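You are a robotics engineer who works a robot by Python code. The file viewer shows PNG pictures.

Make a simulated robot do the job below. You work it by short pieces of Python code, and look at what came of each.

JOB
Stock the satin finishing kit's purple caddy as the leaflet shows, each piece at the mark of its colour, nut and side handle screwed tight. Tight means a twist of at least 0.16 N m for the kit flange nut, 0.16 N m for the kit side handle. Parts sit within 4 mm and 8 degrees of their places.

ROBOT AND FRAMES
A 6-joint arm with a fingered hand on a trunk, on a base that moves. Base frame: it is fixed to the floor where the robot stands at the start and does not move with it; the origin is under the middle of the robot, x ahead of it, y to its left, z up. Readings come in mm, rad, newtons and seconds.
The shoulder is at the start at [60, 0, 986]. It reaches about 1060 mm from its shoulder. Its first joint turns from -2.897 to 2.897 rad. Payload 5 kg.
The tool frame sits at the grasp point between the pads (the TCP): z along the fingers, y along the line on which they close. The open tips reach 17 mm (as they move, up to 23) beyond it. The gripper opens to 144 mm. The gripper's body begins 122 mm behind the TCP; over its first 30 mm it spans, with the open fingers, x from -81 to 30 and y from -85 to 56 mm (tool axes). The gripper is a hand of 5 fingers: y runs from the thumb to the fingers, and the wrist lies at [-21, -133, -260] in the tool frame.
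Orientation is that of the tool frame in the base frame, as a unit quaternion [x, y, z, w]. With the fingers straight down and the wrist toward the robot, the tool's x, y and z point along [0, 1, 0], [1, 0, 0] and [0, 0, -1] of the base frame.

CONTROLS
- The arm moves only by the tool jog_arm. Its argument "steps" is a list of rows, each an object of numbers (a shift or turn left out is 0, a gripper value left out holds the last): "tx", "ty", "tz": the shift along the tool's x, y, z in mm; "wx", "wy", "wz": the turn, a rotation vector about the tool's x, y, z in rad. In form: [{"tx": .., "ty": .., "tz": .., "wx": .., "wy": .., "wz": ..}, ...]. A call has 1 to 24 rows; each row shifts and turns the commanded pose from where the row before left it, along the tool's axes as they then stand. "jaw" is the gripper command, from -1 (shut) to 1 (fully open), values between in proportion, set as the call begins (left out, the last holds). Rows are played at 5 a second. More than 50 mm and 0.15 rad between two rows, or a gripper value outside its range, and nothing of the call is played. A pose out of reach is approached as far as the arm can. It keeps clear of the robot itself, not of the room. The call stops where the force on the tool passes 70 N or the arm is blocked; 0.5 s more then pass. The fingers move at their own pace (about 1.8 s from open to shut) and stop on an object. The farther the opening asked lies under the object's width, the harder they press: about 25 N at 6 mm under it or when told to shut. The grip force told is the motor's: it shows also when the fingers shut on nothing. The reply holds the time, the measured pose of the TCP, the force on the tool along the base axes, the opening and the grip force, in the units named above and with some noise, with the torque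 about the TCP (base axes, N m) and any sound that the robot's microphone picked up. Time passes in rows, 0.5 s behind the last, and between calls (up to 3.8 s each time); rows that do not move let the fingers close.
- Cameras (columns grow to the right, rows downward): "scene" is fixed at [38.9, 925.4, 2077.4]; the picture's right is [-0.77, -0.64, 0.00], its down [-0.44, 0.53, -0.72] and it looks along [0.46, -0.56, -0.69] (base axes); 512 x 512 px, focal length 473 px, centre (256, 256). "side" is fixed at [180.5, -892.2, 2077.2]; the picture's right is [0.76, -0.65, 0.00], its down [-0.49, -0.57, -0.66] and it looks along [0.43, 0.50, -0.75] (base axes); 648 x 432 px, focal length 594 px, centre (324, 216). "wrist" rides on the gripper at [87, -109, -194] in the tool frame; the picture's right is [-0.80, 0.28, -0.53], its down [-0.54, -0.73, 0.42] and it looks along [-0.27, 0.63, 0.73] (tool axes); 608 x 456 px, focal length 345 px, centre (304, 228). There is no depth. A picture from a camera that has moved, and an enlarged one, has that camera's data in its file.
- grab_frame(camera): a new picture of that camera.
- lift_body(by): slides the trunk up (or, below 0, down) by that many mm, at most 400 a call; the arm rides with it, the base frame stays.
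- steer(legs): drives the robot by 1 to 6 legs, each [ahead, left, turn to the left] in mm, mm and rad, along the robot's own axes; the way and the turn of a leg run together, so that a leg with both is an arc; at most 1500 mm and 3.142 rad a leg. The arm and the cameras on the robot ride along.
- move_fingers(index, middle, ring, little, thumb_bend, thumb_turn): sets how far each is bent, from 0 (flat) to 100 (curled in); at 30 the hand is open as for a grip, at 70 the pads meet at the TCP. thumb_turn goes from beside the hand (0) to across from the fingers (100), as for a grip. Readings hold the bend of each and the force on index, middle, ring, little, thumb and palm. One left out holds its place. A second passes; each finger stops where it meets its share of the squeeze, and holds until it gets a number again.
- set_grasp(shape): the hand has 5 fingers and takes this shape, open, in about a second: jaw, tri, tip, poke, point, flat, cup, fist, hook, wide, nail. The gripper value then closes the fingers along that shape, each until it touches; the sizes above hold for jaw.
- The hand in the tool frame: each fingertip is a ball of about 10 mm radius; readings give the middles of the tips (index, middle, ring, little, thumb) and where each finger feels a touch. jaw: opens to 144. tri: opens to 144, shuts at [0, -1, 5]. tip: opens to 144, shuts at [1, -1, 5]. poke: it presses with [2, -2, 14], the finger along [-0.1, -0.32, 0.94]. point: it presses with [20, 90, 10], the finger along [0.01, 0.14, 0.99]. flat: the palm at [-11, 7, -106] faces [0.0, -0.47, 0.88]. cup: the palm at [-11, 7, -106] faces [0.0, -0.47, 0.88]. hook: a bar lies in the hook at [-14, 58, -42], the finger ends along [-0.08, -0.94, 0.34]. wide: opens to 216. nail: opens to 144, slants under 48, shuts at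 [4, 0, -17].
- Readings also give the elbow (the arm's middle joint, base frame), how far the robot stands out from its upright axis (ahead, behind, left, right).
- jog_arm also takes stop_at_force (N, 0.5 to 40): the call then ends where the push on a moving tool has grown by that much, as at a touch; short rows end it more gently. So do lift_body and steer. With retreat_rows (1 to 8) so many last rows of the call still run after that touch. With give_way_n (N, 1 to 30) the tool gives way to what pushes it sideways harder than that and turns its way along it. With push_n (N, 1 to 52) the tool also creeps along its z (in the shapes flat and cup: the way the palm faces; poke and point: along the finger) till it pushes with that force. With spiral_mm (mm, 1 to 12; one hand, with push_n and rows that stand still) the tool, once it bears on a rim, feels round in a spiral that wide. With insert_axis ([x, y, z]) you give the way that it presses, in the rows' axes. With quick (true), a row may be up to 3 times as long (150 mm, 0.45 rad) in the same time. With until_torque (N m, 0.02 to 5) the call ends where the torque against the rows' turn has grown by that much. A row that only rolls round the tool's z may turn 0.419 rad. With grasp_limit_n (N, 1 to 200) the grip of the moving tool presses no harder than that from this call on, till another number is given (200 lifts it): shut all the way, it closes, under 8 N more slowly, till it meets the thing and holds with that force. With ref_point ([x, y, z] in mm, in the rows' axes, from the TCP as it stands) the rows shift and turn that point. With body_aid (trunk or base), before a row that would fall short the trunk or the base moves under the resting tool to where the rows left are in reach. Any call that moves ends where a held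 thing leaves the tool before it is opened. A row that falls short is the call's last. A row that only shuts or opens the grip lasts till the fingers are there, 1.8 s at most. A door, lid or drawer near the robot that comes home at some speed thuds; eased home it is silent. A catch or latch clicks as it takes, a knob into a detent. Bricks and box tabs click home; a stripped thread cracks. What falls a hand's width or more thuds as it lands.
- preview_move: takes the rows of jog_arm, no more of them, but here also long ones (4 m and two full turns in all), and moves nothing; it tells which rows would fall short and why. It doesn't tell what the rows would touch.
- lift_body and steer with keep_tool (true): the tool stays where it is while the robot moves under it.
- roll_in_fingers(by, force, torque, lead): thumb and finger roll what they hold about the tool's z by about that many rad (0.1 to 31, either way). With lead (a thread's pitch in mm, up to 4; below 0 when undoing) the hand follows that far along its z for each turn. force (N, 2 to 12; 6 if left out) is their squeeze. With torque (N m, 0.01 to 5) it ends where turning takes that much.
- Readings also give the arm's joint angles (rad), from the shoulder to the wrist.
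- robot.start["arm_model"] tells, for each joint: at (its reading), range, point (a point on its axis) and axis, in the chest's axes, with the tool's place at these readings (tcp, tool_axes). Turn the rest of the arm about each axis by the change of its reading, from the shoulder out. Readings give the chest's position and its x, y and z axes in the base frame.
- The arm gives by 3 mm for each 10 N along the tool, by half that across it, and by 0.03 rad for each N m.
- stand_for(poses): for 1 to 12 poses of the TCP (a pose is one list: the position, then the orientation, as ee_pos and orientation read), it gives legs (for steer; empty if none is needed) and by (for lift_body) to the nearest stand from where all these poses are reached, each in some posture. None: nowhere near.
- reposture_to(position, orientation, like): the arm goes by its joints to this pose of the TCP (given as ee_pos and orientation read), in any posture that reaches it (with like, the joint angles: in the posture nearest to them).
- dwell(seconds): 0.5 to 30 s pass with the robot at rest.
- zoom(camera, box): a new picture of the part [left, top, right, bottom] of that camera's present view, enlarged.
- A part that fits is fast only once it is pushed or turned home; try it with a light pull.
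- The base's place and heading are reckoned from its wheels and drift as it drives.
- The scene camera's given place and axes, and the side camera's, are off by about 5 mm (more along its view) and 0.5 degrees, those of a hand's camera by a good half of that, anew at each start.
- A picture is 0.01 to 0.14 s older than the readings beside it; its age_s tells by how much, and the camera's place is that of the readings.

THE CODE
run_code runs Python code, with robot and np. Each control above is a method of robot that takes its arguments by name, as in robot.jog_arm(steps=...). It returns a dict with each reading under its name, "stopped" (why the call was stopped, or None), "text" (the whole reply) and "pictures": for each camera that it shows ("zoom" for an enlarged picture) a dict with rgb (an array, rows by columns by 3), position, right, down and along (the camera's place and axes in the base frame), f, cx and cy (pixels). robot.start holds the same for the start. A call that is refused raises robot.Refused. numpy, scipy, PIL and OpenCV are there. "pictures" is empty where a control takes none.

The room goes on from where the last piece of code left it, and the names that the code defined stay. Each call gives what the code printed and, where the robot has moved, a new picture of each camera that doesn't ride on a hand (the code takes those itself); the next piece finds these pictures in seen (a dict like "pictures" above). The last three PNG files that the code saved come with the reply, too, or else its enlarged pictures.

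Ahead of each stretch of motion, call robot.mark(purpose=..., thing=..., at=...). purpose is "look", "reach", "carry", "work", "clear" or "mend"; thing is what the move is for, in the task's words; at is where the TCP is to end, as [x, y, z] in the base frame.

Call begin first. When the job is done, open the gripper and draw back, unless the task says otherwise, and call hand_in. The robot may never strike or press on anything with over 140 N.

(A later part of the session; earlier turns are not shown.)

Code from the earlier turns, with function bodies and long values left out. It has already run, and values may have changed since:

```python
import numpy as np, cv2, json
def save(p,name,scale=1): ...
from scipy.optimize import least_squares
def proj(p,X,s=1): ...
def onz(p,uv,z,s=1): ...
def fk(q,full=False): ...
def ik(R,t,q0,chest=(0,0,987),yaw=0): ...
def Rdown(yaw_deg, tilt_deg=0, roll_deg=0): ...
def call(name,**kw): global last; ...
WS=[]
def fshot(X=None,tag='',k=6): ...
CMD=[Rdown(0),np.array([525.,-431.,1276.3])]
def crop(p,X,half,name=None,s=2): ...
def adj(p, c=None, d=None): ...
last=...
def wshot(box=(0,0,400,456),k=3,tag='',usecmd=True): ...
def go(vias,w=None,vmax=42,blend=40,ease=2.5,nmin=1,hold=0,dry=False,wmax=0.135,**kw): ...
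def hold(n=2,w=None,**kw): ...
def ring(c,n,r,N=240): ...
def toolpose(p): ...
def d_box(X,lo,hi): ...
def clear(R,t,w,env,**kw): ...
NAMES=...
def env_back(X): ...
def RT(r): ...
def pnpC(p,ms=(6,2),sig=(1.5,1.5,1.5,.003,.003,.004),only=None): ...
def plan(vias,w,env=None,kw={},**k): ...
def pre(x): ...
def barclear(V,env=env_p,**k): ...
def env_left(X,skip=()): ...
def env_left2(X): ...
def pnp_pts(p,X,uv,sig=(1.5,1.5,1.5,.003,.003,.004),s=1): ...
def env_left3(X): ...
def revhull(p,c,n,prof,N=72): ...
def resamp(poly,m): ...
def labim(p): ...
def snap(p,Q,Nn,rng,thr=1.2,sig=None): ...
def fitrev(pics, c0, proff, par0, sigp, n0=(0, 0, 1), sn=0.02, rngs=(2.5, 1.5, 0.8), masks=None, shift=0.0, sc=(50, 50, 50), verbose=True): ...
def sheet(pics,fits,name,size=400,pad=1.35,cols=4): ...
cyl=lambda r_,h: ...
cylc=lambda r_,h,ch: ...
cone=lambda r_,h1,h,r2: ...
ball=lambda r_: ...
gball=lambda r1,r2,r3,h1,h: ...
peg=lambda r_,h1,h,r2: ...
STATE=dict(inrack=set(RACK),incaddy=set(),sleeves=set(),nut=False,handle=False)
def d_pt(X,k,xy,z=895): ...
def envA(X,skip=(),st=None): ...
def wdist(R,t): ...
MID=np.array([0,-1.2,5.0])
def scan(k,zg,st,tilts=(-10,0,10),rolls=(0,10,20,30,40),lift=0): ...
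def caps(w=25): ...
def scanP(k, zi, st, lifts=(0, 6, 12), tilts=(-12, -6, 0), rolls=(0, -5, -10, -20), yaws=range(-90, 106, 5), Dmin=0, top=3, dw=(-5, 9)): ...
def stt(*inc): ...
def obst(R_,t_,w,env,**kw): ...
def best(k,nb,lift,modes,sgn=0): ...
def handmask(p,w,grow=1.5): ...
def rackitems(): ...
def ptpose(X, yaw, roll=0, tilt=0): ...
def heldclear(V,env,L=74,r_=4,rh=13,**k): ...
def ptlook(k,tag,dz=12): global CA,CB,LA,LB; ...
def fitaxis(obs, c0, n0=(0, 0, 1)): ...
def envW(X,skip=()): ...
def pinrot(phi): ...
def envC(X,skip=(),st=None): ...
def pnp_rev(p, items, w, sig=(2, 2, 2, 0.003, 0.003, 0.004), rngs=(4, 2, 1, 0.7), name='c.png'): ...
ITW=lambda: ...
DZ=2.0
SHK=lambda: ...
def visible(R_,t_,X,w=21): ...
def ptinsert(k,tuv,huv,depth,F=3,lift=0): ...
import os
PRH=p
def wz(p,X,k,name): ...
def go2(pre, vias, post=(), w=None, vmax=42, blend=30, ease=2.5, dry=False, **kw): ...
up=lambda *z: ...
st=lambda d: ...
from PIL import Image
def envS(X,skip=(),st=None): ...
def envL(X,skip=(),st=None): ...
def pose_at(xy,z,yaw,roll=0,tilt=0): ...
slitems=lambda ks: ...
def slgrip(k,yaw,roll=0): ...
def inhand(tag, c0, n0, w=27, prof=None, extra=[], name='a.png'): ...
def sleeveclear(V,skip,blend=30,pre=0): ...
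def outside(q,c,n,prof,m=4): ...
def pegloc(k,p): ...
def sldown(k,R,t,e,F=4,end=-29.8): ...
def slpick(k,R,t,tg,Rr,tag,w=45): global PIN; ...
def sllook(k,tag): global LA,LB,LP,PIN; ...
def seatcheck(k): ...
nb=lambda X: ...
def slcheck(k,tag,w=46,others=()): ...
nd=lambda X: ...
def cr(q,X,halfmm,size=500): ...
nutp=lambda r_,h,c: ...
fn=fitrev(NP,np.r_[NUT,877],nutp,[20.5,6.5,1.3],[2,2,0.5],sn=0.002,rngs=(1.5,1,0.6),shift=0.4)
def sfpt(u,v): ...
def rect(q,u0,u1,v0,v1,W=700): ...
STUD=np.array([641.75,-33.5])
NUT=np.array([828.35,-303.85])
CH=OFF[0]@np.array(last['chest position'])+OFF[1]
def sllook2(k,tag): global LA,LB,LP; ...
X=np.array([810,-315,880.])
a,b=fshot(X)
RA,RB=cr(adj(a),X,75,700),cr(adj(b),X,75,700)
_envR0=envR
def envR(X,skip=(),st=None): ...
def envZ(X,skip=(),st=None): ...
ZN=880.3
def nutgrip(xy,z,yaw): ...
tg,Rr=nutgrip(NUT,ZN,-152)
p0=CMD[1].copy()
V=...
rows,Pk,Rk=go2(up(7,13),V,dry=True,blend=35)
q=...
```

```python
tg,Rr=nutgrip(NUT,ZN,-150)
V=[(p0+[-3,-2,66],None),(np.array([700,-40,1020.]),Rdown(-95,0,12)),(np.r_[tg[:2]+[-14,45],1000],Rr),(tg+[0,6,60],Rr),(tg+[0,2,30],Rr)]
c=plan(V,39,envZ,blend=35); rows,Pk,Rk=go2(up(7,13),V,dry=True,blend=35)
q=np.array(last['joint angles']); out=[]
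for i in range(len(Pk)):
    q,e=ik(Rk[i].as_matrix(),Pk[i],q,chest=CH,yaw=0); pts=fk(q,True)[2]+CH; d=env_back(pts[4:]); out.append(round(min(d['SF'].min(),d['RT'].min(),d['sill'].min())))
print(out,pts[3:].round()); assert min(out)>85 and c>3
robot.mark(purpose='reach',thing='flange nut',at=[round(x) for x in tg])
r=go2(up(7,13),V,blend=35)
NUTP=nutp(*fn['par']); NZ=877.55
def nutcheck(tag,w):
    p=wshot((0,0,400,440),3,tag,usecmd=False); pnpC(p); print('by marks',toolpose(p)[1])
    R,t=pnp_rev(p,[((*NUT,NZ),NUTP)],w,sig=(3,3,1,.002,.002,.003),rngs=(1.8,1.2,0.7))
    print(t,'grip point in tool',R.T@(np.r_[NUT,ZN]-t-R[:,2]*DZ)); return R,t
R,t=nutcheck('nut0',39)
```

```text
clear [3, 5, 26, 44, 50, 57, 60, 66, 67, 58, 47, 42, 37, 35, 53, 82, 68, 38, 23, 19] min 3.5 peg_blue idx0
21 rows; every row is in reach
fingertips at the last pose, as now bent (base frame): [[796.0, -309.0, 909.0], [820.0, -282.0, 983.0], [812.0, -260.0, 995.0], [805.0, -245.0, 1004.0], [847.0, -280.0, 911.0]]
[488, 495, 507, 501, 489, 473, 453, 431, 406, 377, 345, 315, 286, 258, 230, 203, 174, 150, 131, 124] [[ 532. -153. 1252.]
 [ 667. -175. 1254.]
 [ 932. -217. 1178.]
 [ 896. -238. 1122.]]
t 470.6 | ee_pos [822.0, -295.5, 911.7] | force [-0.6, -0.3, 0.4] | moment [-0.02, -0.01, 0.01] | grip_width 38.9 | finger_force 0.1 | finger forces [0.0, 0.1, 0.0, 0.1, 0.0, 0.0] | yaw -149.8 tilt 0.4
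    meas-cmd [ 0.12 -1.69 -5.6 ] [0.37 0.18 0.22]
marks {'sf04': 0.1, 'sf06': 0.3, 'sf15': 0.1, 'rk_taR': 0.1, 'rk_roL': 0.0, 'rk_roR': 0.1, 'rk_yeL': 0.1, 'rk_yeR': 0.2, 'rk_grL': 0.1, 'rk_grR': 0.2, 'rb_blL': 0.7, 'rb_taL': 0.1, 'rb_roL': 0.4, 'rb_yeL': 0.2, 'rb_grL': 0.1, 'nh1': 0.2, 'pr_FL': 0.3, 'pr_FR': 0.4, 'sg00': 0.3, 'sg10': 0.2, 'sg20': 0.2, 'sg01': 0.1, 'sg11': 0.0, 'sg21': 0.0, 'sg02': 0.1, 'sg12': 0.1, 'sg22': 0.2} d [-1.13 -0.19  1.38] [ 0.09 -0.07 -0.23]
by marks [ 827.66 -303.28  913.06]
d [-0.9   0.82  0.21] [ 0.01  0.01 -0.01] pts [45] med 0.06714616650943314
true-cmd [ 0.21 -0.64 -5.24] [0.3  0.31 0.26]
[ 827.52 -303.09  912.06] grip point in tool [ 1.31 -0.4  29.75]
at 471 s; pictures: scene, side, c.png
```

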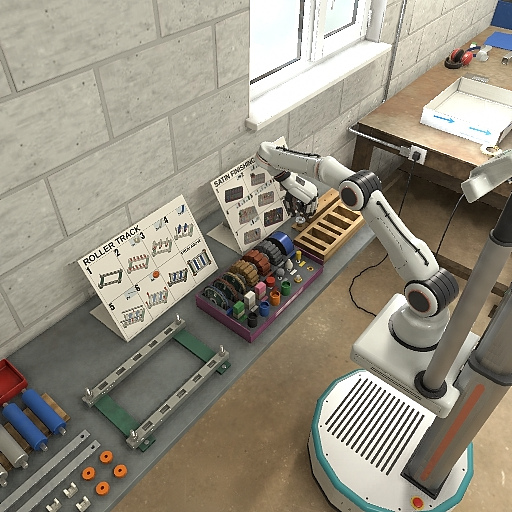

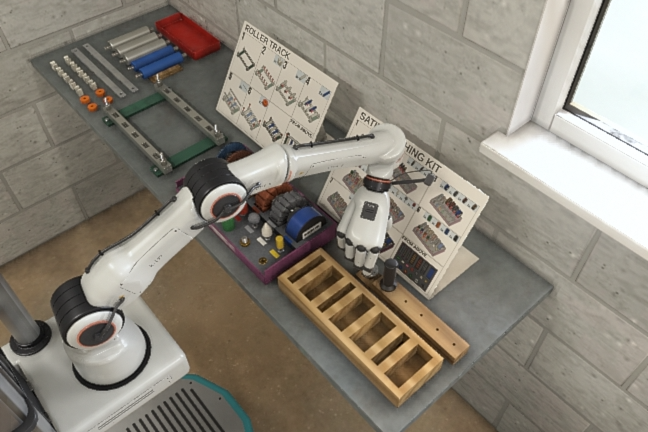

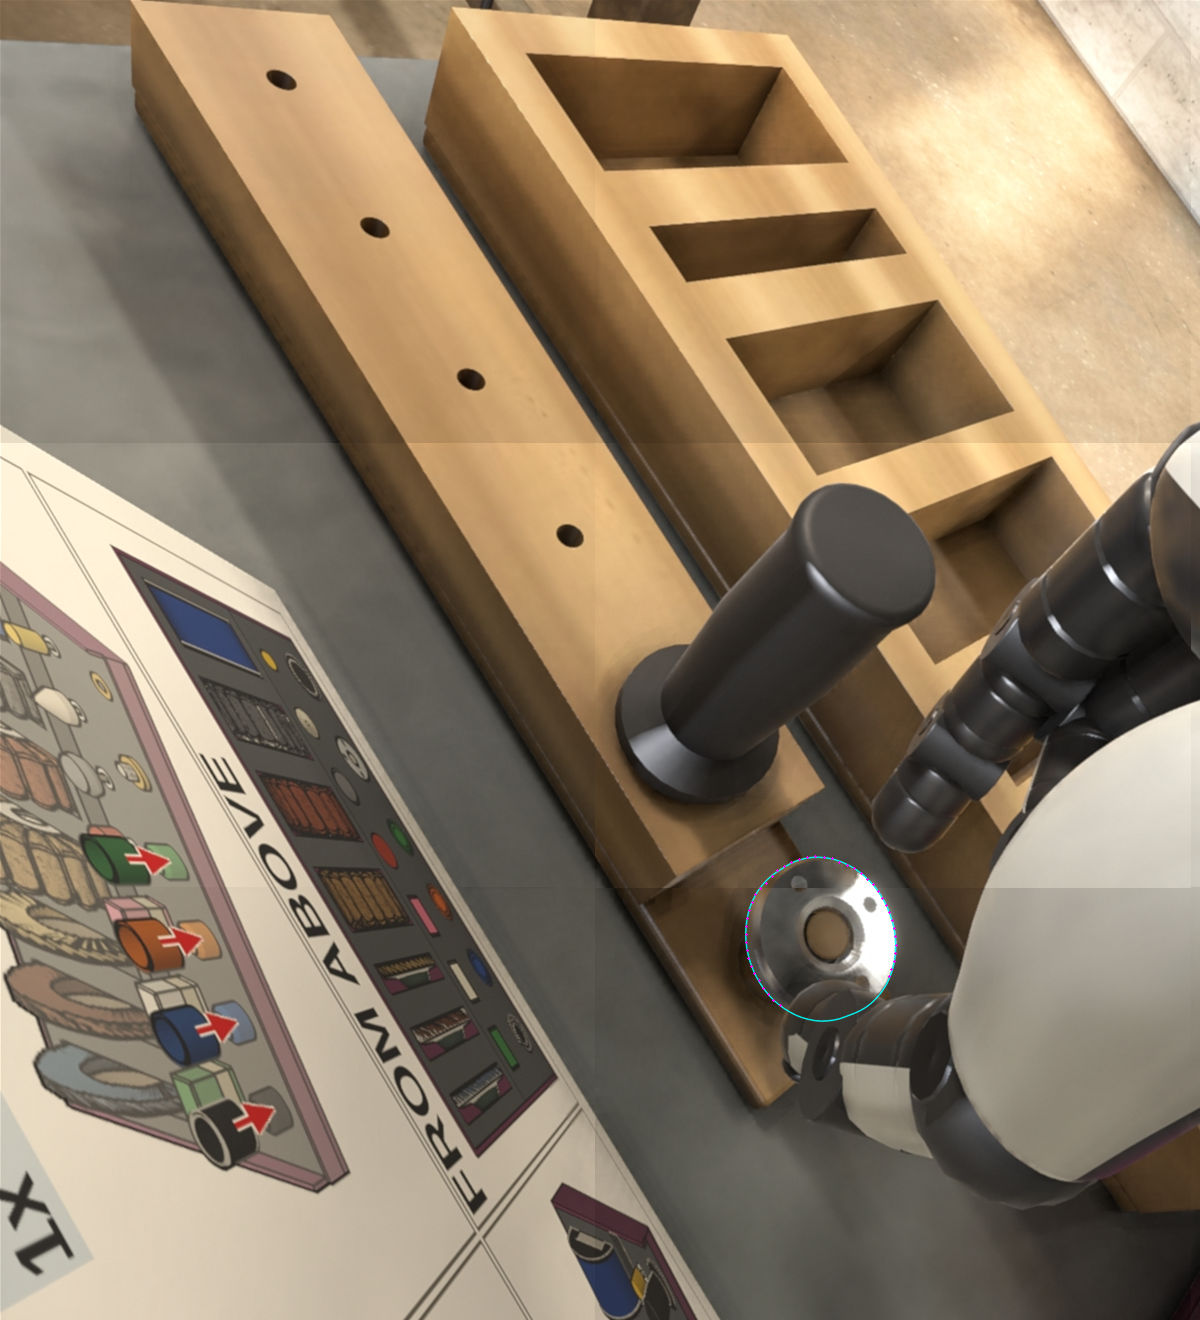

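```python
CMD[0],CMD[1]=R,t+[0,0,0.4]
r=go([(tg+[0,0,15],Rr),(tg+[0,0,1],Rr)],w=47,vmax=4.5,blend=3,ease=1.5,stop_at_force=3); print(r['stopped'],r['fingertips'])
R,t=nutcheck('nut1',47); print(t-tg)
X=np.r_[NUT,885]; a,b=fshot(X); crop(adj(a),X,100,'a.png',5); crop(adj(b),X,125,'b.png',4)
```

```text
t 472.5 | ee_pos [821.9, -296.9, 889.8] | force [-0.5, 0.6, 0.5] | moment [0.01, -0.02, -0.02] | grip_width 45.2 | finger_force 0.1 | finger forces [0.0, 0.0, 0.0, 0.1, 0.0, 0.1] | yaw -150.3 tilt 0.3
    meas-cmd [ 0.01 -1.09  1.5 ] [ 0.14 -0.21 -0.35]
None [[-0.3, 33.7, 5.4], [-12.3, -4.8, -67.7], [-34.5, -11.0, -77.6], [-51.0, -11.7, -88.9], [-0.6, -34.2, 3.9]]
marks {'sf04': 0.1, 'sf06': 0.5, 'sf15': 0.1, 'rk_taR': 0.1, 'rk_roL': 0.0, 'rk_roR': 0.1, 'rk_yeL': 0.1, 'rk_yeR': 0.2, 'rk_grL': 0.2, 'rb_yeL': 0.2, 'rb_grL': 0.1, 'sg00': 0.1, 'sg10': 0.1, 'sg20': 0.1, 'sg01': 0.0, 'sg21': 0.0, 'sg02': 0.1, 'sg12': 0.2, 'sg22': 0.1} d [-0.09  0.02  0.27] [ 0.07 -0.02 -0.21]
by marks [ 827.86 -304.17  890.35]
d [ 0.23  1.02 -0.13] [ 0.   -0.   -0.01] pts [40] med 0.07774662868419373
true-cmd [0.74 0.58 1.65] [ 0.2  -0.21 -0.26]
[ 828.05 -303.87  889.95] grip point in tool [ 0.14 -0.22  7.66]
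[0.74 0.58 2.65]
at 473 s; pictures: scene, side, c.png, a.png, b.png
```

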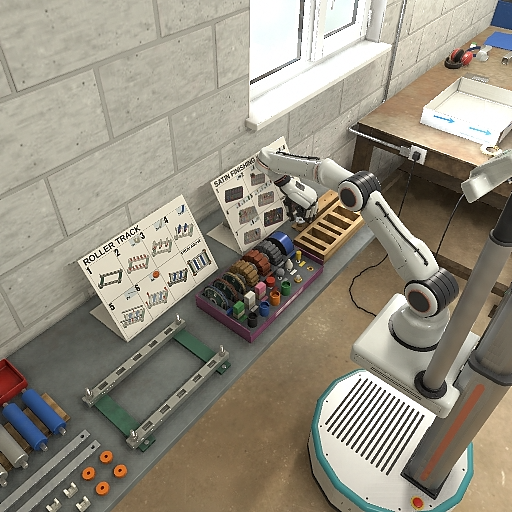

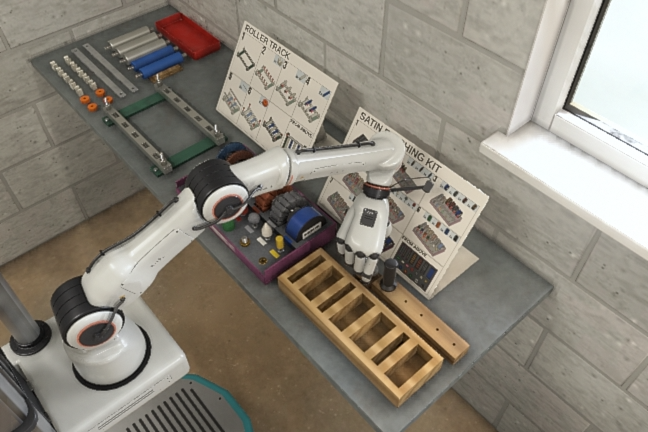

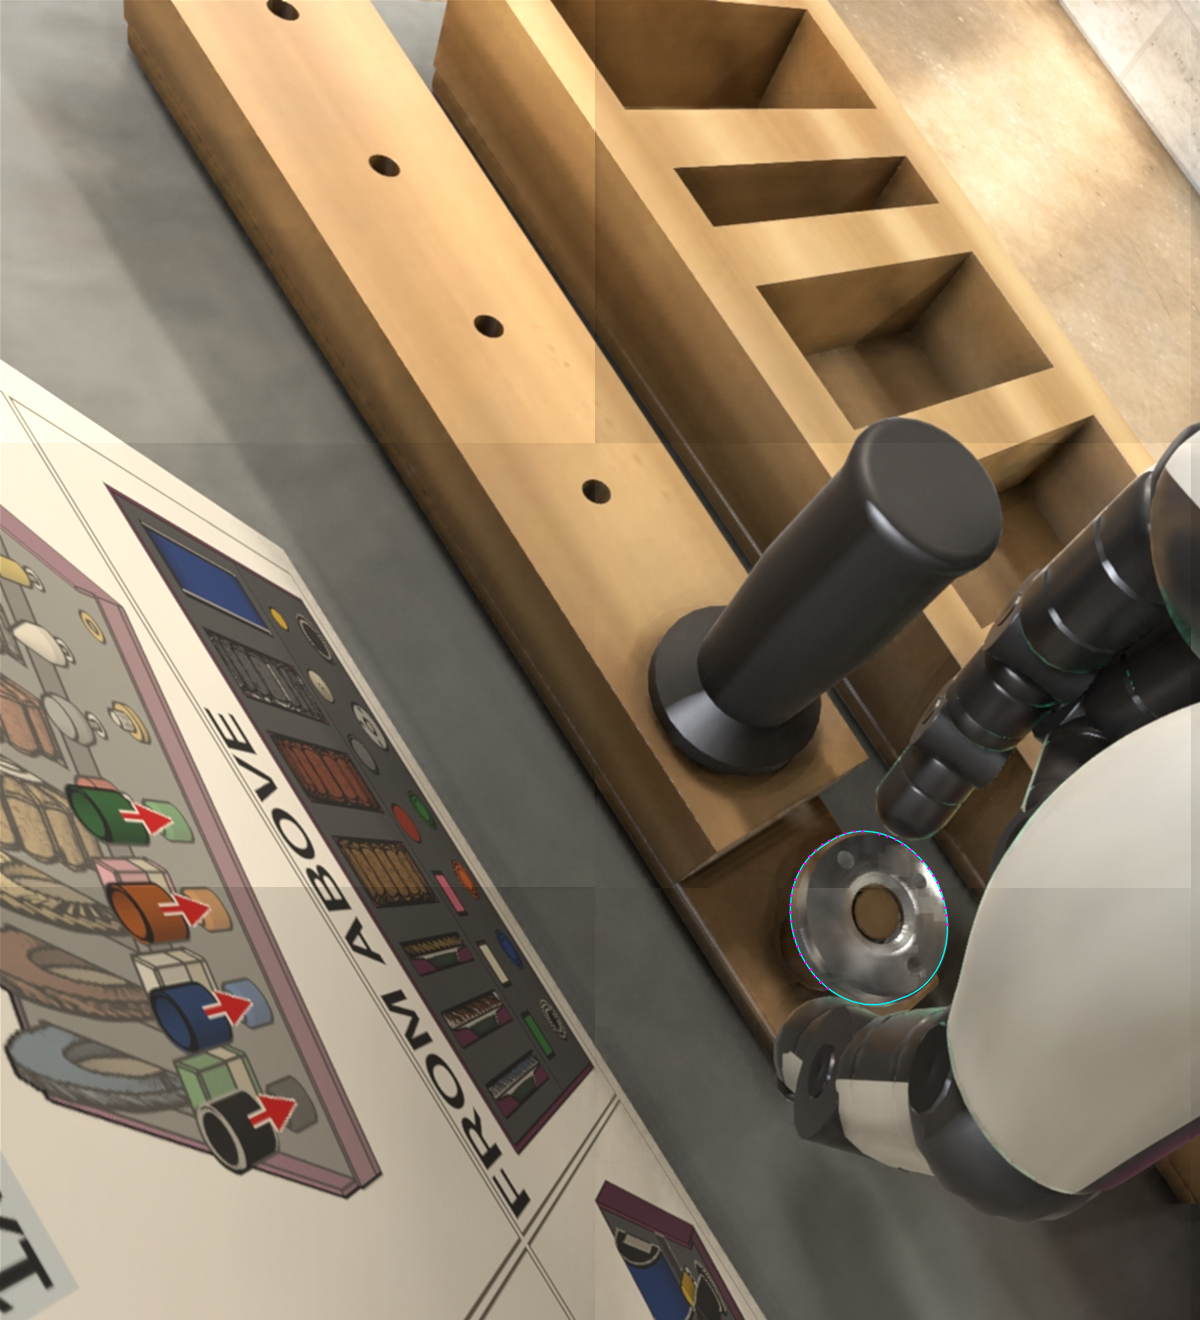

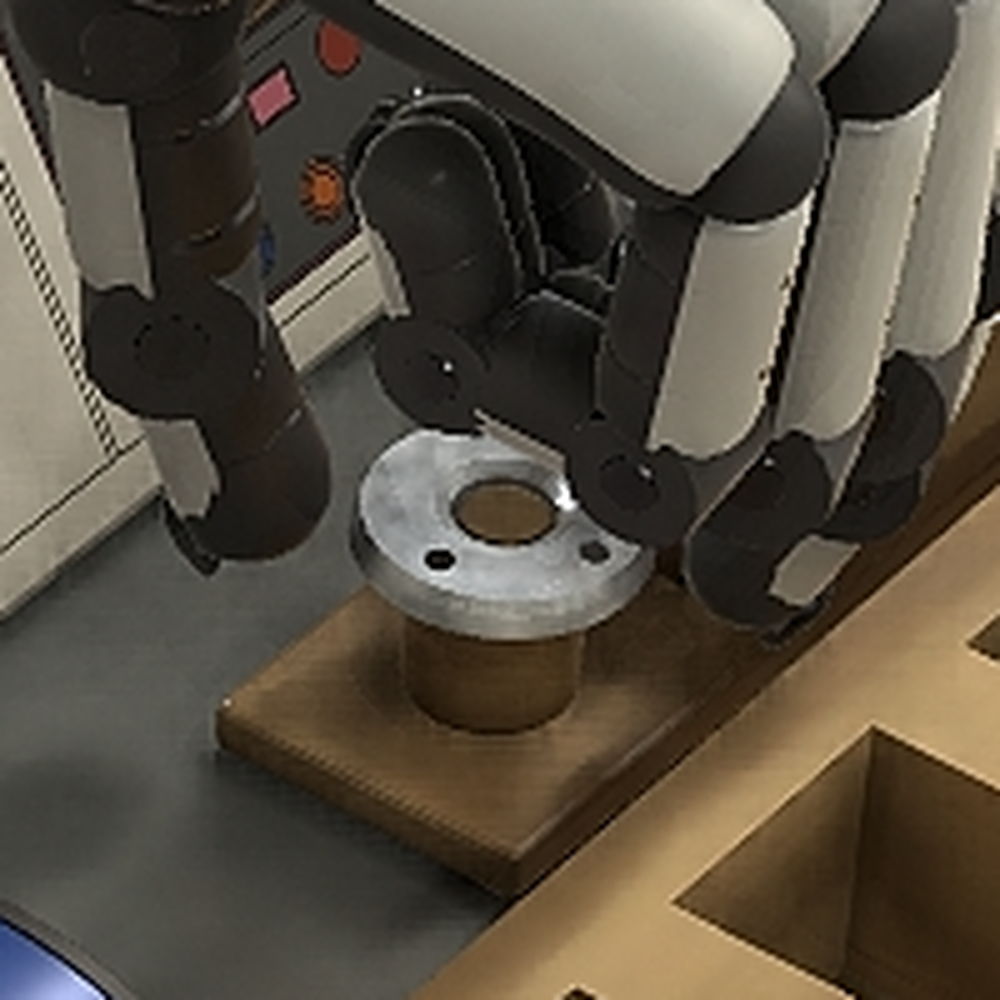

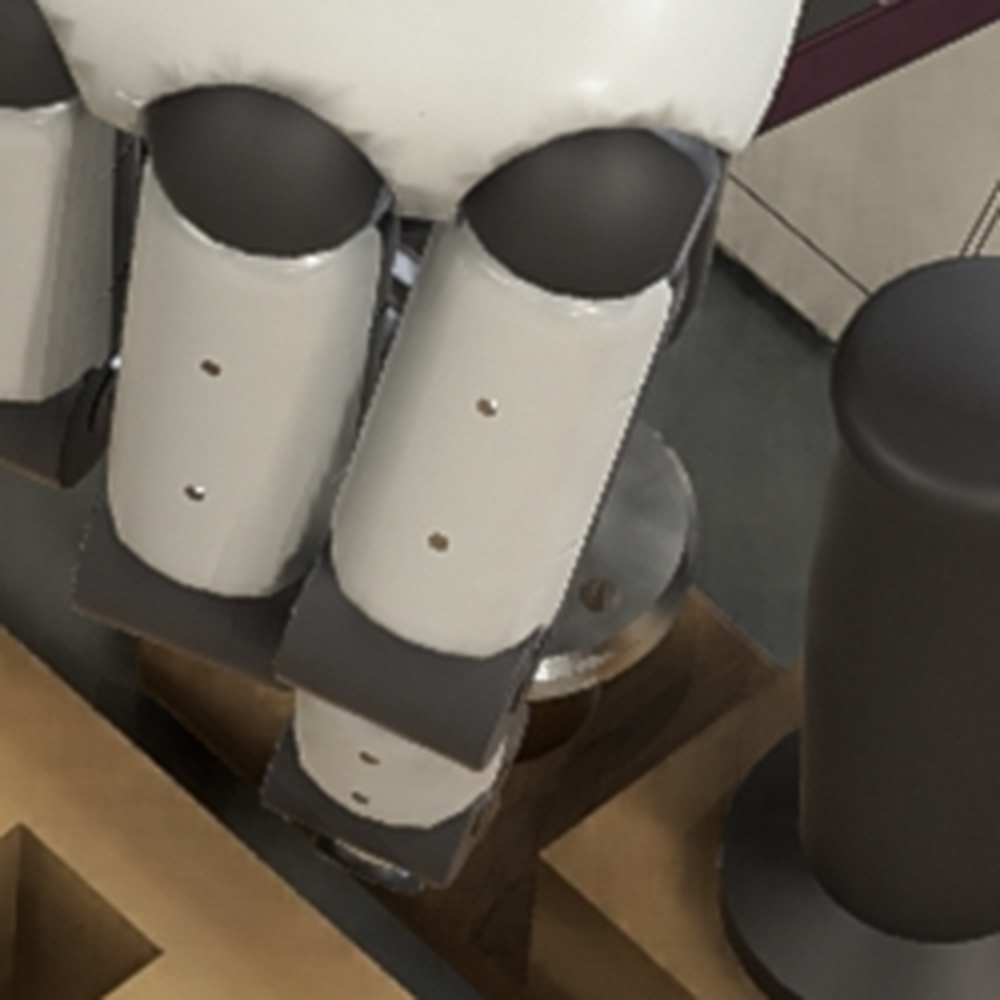

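```python
CMD[0],CMD[1]=R,t
r=go([(t+[-0.3,-0.3,-2.8],None)],vmax=4,stop_at_force=3)
R,t=nutcheck('nut2',47); print(t-tg)
a,b=fshot(np.r_[NUT,885]); q=cr(adj(a),np.r_[NUT,882],52,1000); im=q['rgb'].copy(); tt=t+R[:,2]*DZ
for i,rr in((0,10),(4,11)):
    c=tt+R@np.array(last['fingertips'][i]); print(c); d=c-q['position']; d/=np.linalg.norm(d); cv2.polylines(im,[proj(q,ring(c,d,rr,40)).round().astype(np.int32)],True,(0,255,255),1)
cv2.polylines(im,[revhull(q,np.r_[NUT,NZ],(0,0,1),NUTP)[0].round().astype(np.int32)],True,(255,0,255),1); save(im,'a.png'); os.remove('c.png')
```

```text
t 473.1 | ee_pos [821.8, -295.9, 886.9] | force [0.1, 0.3, 0.0] | moment [0.0, 0.05, -0.01] | grip_width 45.2 | finger_force 0.1 | finger forces [0.1, 0.0, 0.0, 0.1, 0.0, 0.0] | yaw -150.3 tilt 0.3
    meas-cmd [-0.53 -0.37 -0.25] [-0.06 -0.   -0.09]
marks {'sf04': 0.1, 'sf06': 0.4, 'sf15': 0.1, 'rk_taR': 0.1, 'rk_roL': 0.1, 'rk_roR': 0.1, 'rk_yeL': 0.1, 'rk_yeR': 0.2, 'rk_grL': 0.2, 'rb_yeL': 0.2, 'rb_grL': 0.1, 'sg00': 0.1, 'sg10': 0.1, 'sg20': 0.1, 'sg01': 0.0, 'sg11': 0.0, 'sg21': 0.0, 'sg02': 0.1, 'sg12': 0.2, 'sg22': 0.1} d [-0.46 -1.08  0.4 ] [ 0.06 -0.01 -0.22]
by marks [ 827.48 -304.22  886.86]
d [-0.13 -0.02 -0.05] [0. 0. 0.] pts [42] med 0.07471962814331344
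true-cmd [-0.08  0.26 -0.73] [ 0.01 -0.02  0.  ]
[ 827.67 -303.91  886.42] grip point in tool [ 0.3  -0.59  4.12]
[ 0.36  0.54 -0.88]
[ 798.29 -320.34  878.84]
[ 857.09 -286.4   880.7 ]
at 473 s; pictures: scene, side, a.png
```

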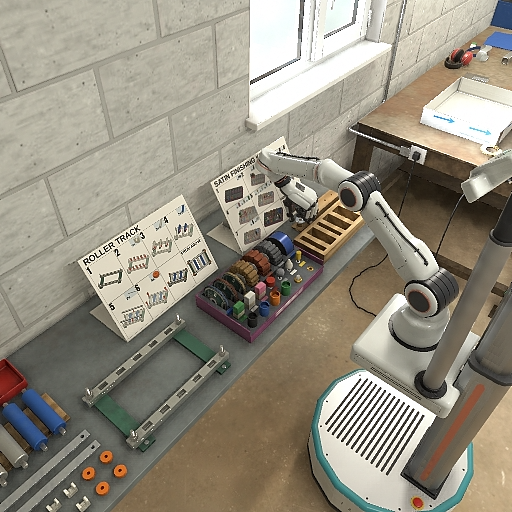

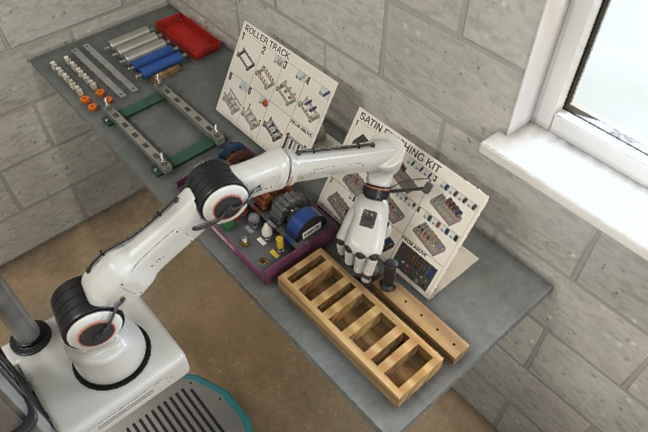

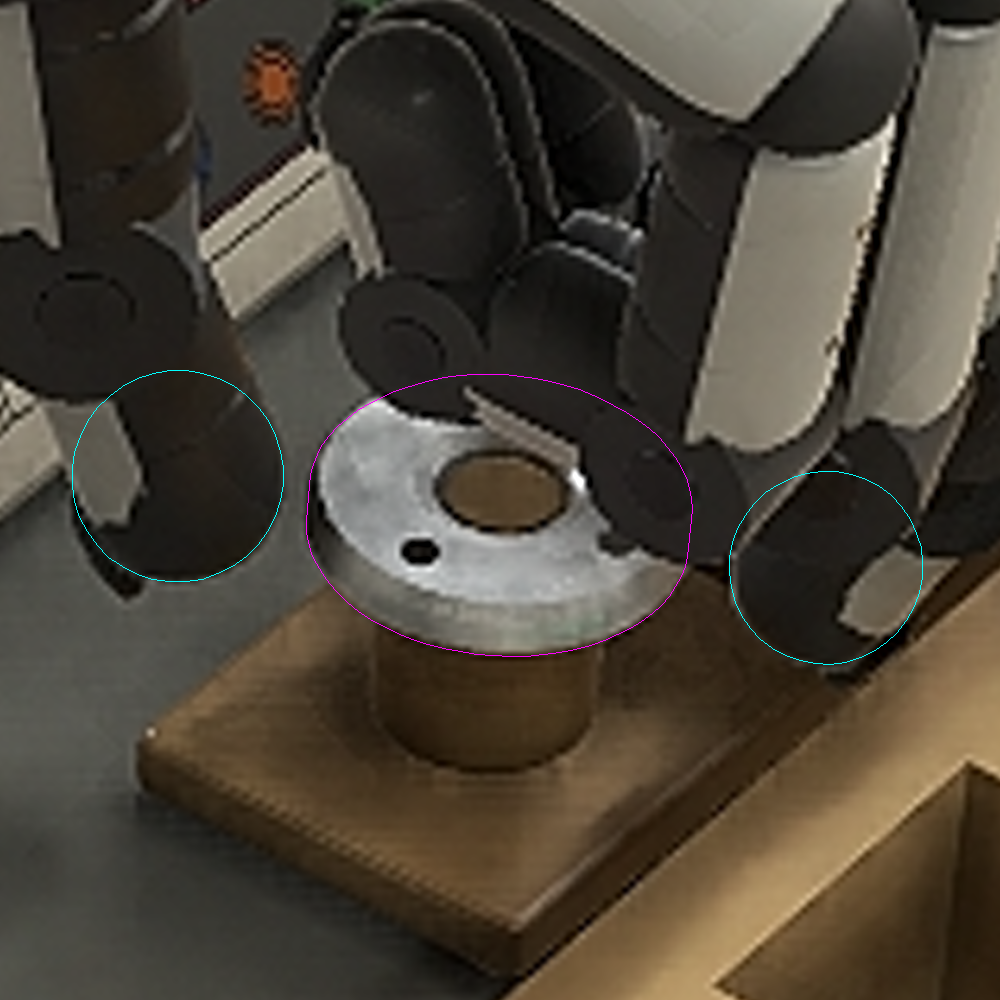

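```python
CMD[0],CMD[1]=R,t
r=hold(4,w=0,grasp_limit_n=12); print(r['fingertips'])
PIN=inhand('nut3',R.T@(np.r_[NUT,NZ]-t),R.T@[0,0,1.],w=34,prof=NUTP); print(R.T@(np.r_[NUT,NZ]-t))
a,b=fshot(np.r_[NUT,885]); q=cr(adj(a),np.r_[NUT,882],52,1000); im=q['rgb'].copy()
cv2.polylines(im,[revhull(q,np.r_[NUT,NZ],(0,0,1),NUTP)[0].round().astype(np.int32)],True,(255,0,255),1); save(im,'b.png')
```

```text
t 474.9 | ee_pos [821.8, -296.0, 887.0] | force [0.6, -0.9, 0.2] | moment [0.0, 0.02, 0.02] | grip_width 35.3 | finger_force 11.6 | finger forces [11.3, 0.1, 0.1, 0.1, 11.1, 0.0] | yaw -150.3 tilt 0.3
    mean force: [0.16, -0.06, 0.09] / touch: [[1.0, 20.2, 5.4], -, -, -, [-0.8, -20.7, 4.1]]
[[0.1, 27.4, 6.8], [-11.8, -4.2, -82.2], [-36.1, -9.6, -91.8], [-52.6, -8.1, -99.5], [-0.1, -28.2, 3.5]]
c [ 828.69 -304.16  878.38] n [-0.02 -0.02  1.  ] par [] shifts  pts [36] med 0.05755116000785528
in tool [ 0.63 -0.62  8.14] [ 0.01  0.02 -1.  ]
[ 0.3  -0.57  8.87]
at 475 s; pictures: scene, side, a.png, b.png
```

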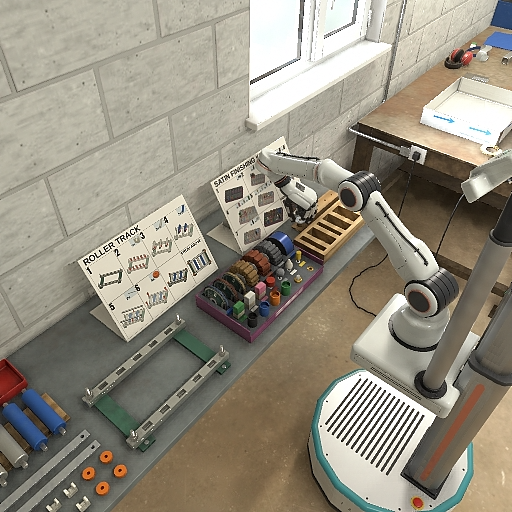

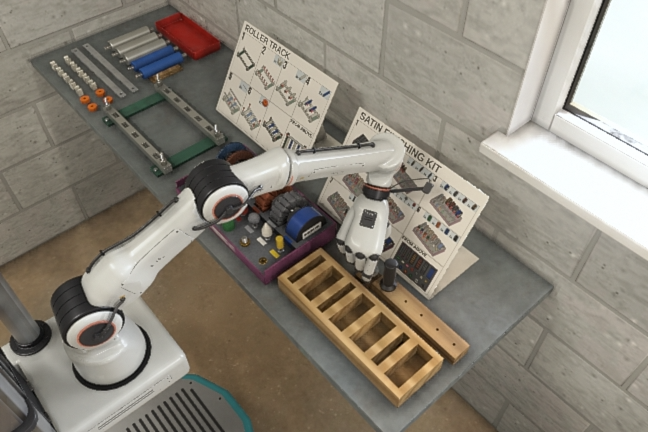

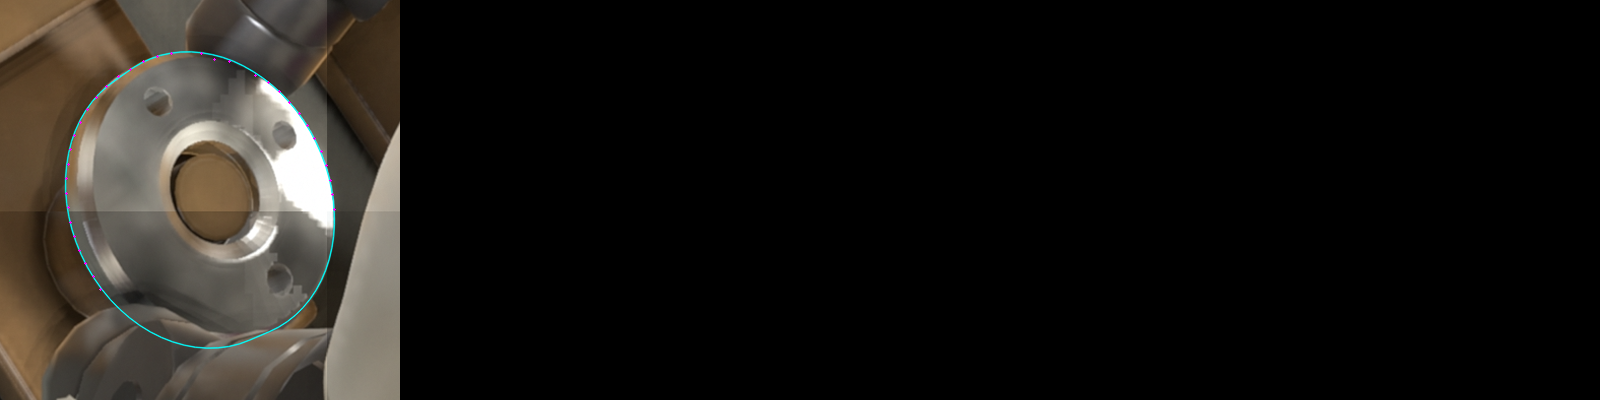

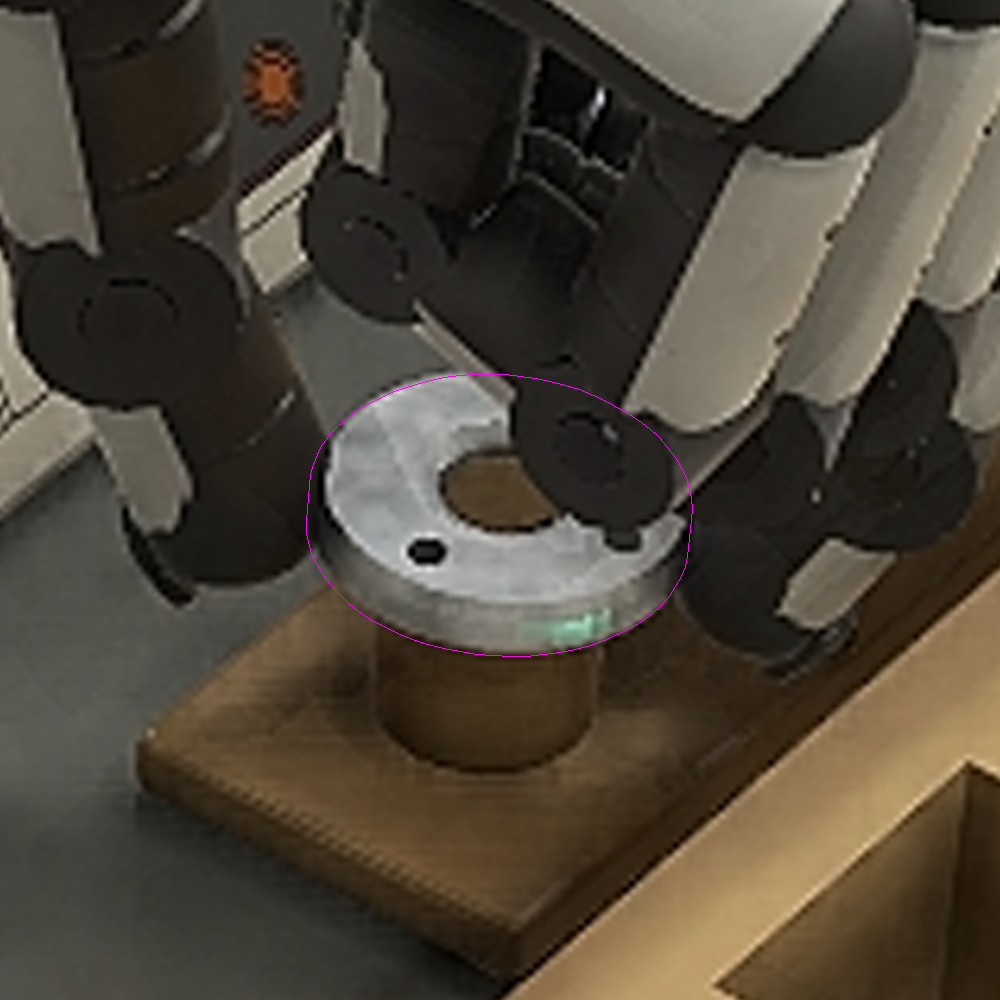

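```python
robot.mark(purpose='carry',thing='flange nut',at=[641,-32,912])
st=lambda d:dict(zip(('tx','ty','tz'),map(float,CMD[0].T@np.array(d,float))))
r=call('jog_arm',steps=[st((0,0,k)) for k in(2,3,4,6,7)]); CMD[1]=CMD[1]+[0,0,22]
PIN=inhand('nut4',PIN[0],PIN[1],w=34,prof=NUTP)
R,t=RT(r); a,b=fshot(np.r_[NUT,900]); q=cr(adj(a),np.r_[NUT,900],52,1000); save(q,'b.png')
```

```text
t 476.4 | ee_pos [819.9, -296.2, 908.2] | force [-0.1, 0.0, -0.3] | moment [-0.03, 0.01, 0.01] | grip_width 35.3 | finger_force 12.0 | finger forces [11.3, 0.0, 0.0, 0.0, 11.3, 0.0] | yaw -150.3 tilt 0.3
    touch: [[0.4, 20.1, 6.7], -, -, -, [-1.0, -20.8, 3.4]]
c [ 827.22 -304.07  900.75] n [-0.1  -0.01  0.99] par [] shifts  pts [38] med 0.09511382296196332
in tool [ 0.06 -0.44  7.73] [-0.04  0.08 -1.  ]
at 476 s; pictures: scene, side, a.png, b.png
```

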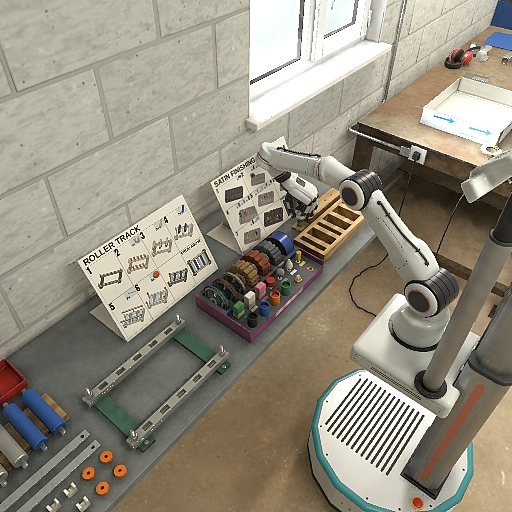

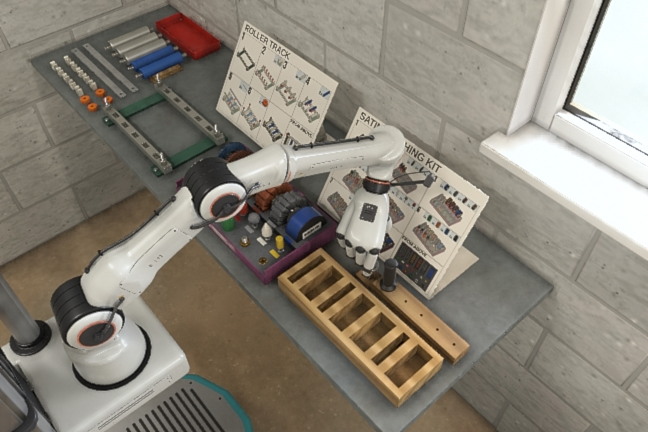

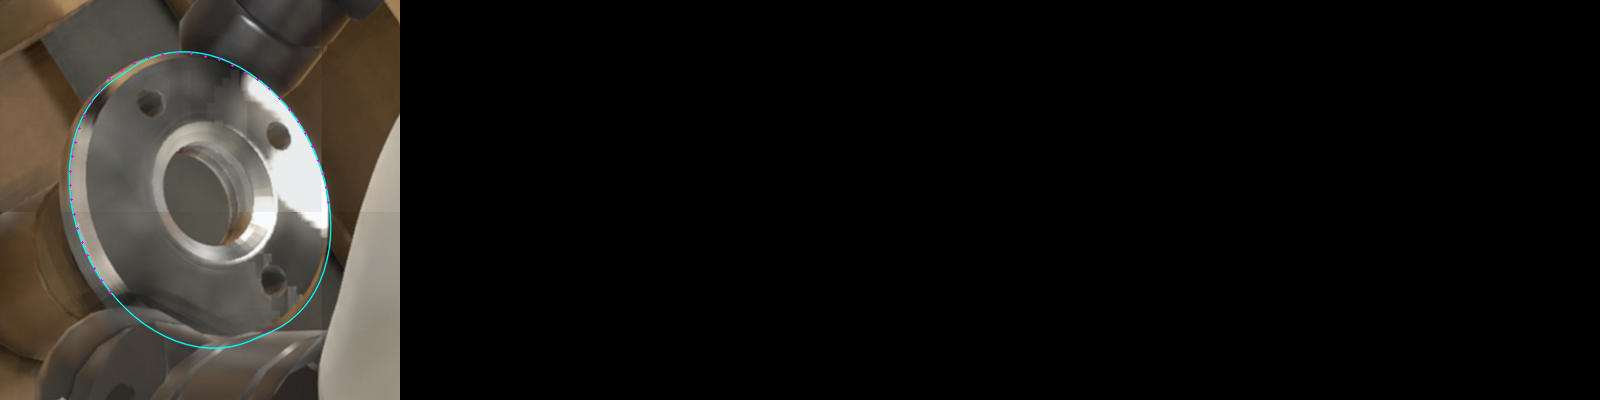

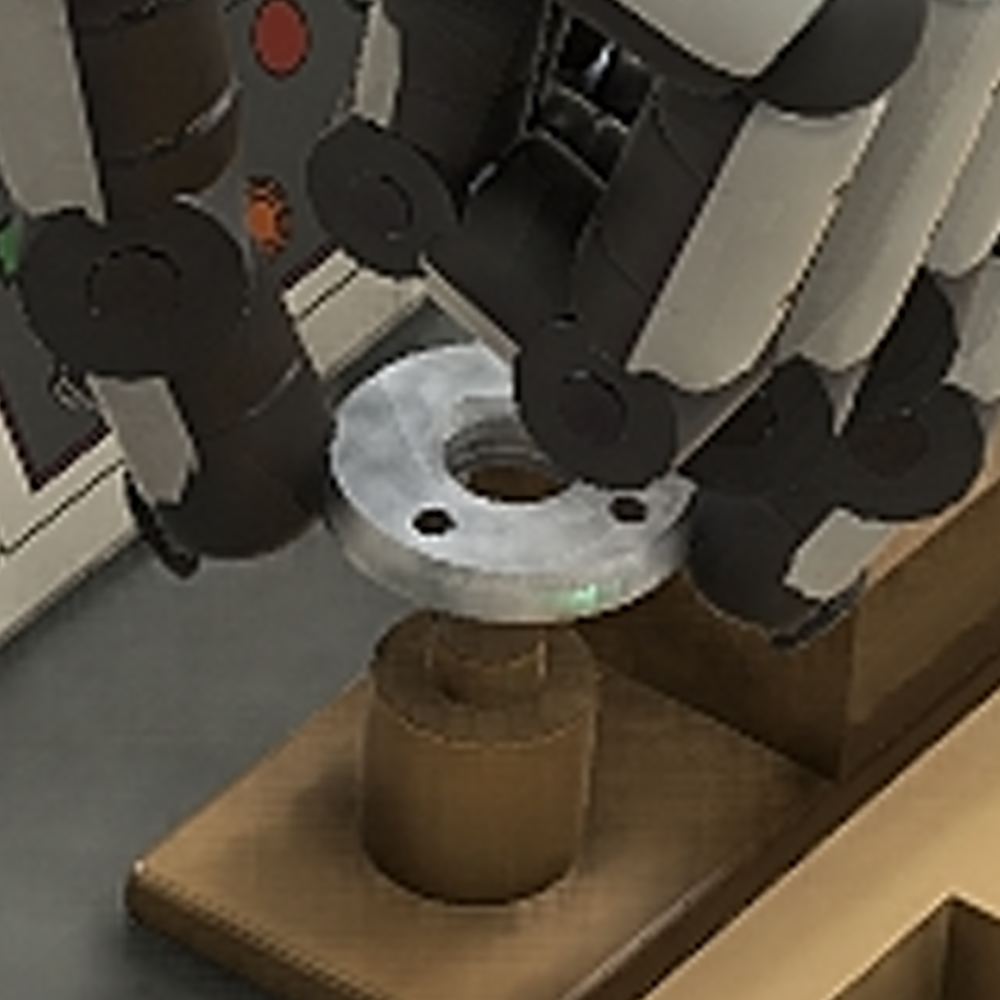

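```python
def toolcam(p):
    q=adj(p); R_,t_=toolpose(p); o=dict(q); o.update(position=R_.T@(q['position']-t_),right=R_.T@q['right'],down=R_.T@q['down'],along=R_.T@q['along']); return o
T3,T4=[cr(toolcam([x for x in WS if x['tag']==k][-1]),np.array([0,-0.5,4.]),27,750) for k in('nut3','nut4')]
Image.fromarray(np.hstack([T3['rgb'],T4['rgb']])).save('a.png')
```

```text
at 476 s; pictures: a.png
```

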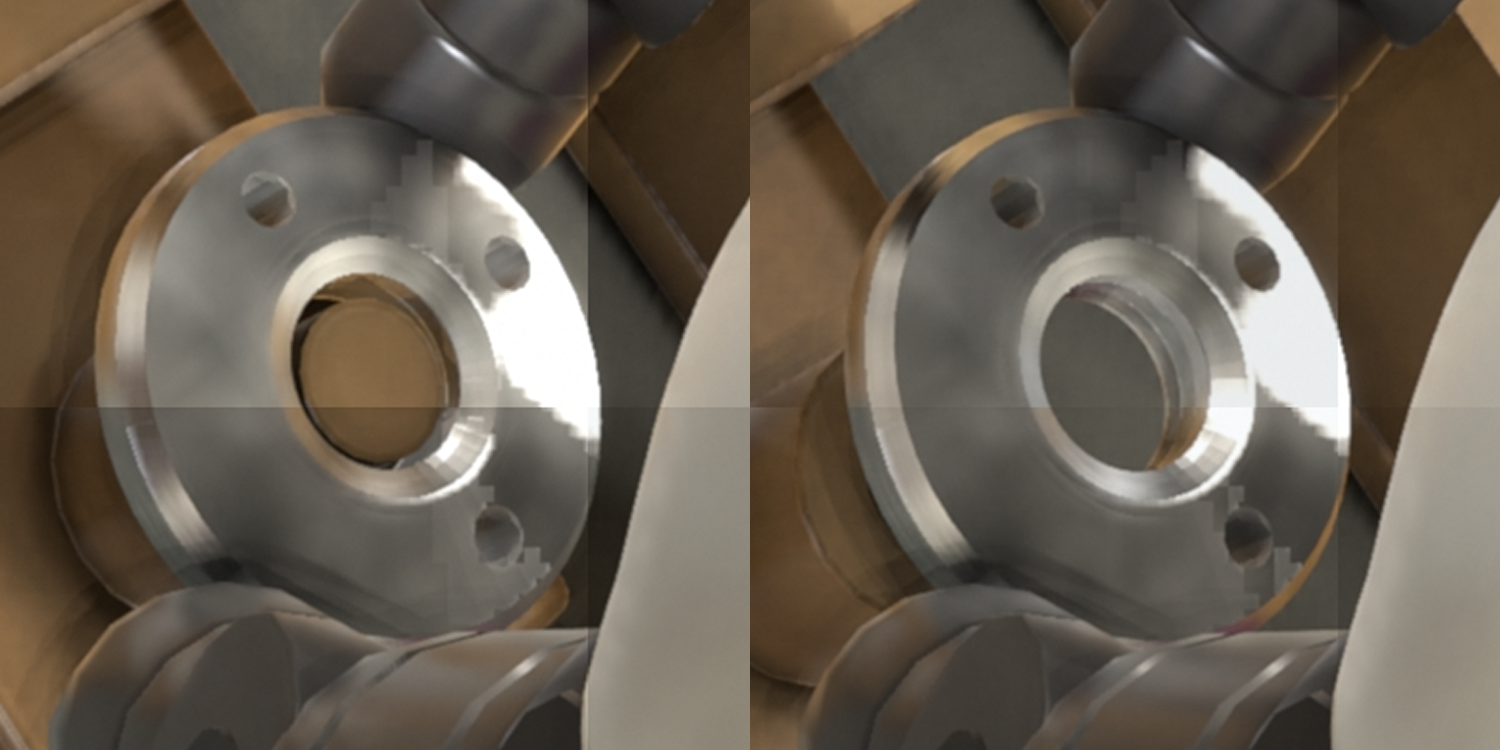

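```python
def nutpnp(q,uv,c0,n0=(0,0,-1.),up=-1):
    # uv: hole A, middle hole, hole C (A and C opposite); returns foot and axis in q's frame
    uv=np.array(uv,float); best=None
    for a0 in np.radians(np.arange(0,360,60)):
      for sg in(1,-1):
        def pts(x):
            n=np.array([x[3],x[4],up]); n=n/np.linalg.norm(n); a_=np.cross([0,1.,0],n); a_/=np.linalg.norm(a_); b_=np.cross(n,a_)
            return np.array([x[:3]+6.45*n+14.55*(np.cos(x[5]+sg*k)*a_+np.sin(x[5]+sg*k)*b_) for k in(0,np.pi/2,np.pi)]),n
        f=lambda x:np.r_[(proj(q,pts(x)[0])-uv).ravel()/1.0,(x[:3]-c0)/0.7,x[3:5]/0.05]
        s=least_squares(f,np.r_[c0,0,0,a0])
        if best is None or s.cost<best[0].cost: best=(s,pts(s.x)[1])
    s,n=best; print('foot',s.x[:3].round(2),'axis',n.round(3),'angle',np.degrees(s.x[5]).round(1),'res',s.fun[:6].round(1)); return s.x[:3],n
PIN=nutpnp(T4,[(267,202),(507,264),(498,536)],np.array([0.4,-0.6,8.6]))
p0=CMD[1].copy(); STATE['nut']=False
Rp=Rdown(-62); th=np.r_[STUD,903.8+9]-Rp@PIN[0]
V=[(p0+[-2,8,62],None),(np.array([760,-215,1005.]),Rdown(-120)),(np.r_[th[:2]+[6,-28],1000],Rdown(-66)),(th+[0,0,30],Rp),(th,Rp)]
c=plan(V,35,envZ,kw=dict(skip=('nut',)),blend=30); rows,Pk,Rk=go(V,dry=True,blend=30)
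```

```text
foot [ 0.08 -0.31  9.42] axis [-0. -0. -1.] angle 152.3 res [-0.3 -0.8 -0.3 -0.4  0.6  1.2]
clear [17, 21, 28, 51, 73, 76, 59, 45, 38, 46, 57, 54, 57, 59, 35, 19, 15] min 14.7 stud th0
16 rows; every row is in reach
fingertips at the last pose, as now bent (base frame): [[646.0, -52.0, 916.0], [621.0, -30.0, 1005.0], [599.0, -39.0, 1015.0], [583.0, -45.0, 1022.0], [619.0, -2.0, 918.0]]
at 476 s; pictures: scene, side
```

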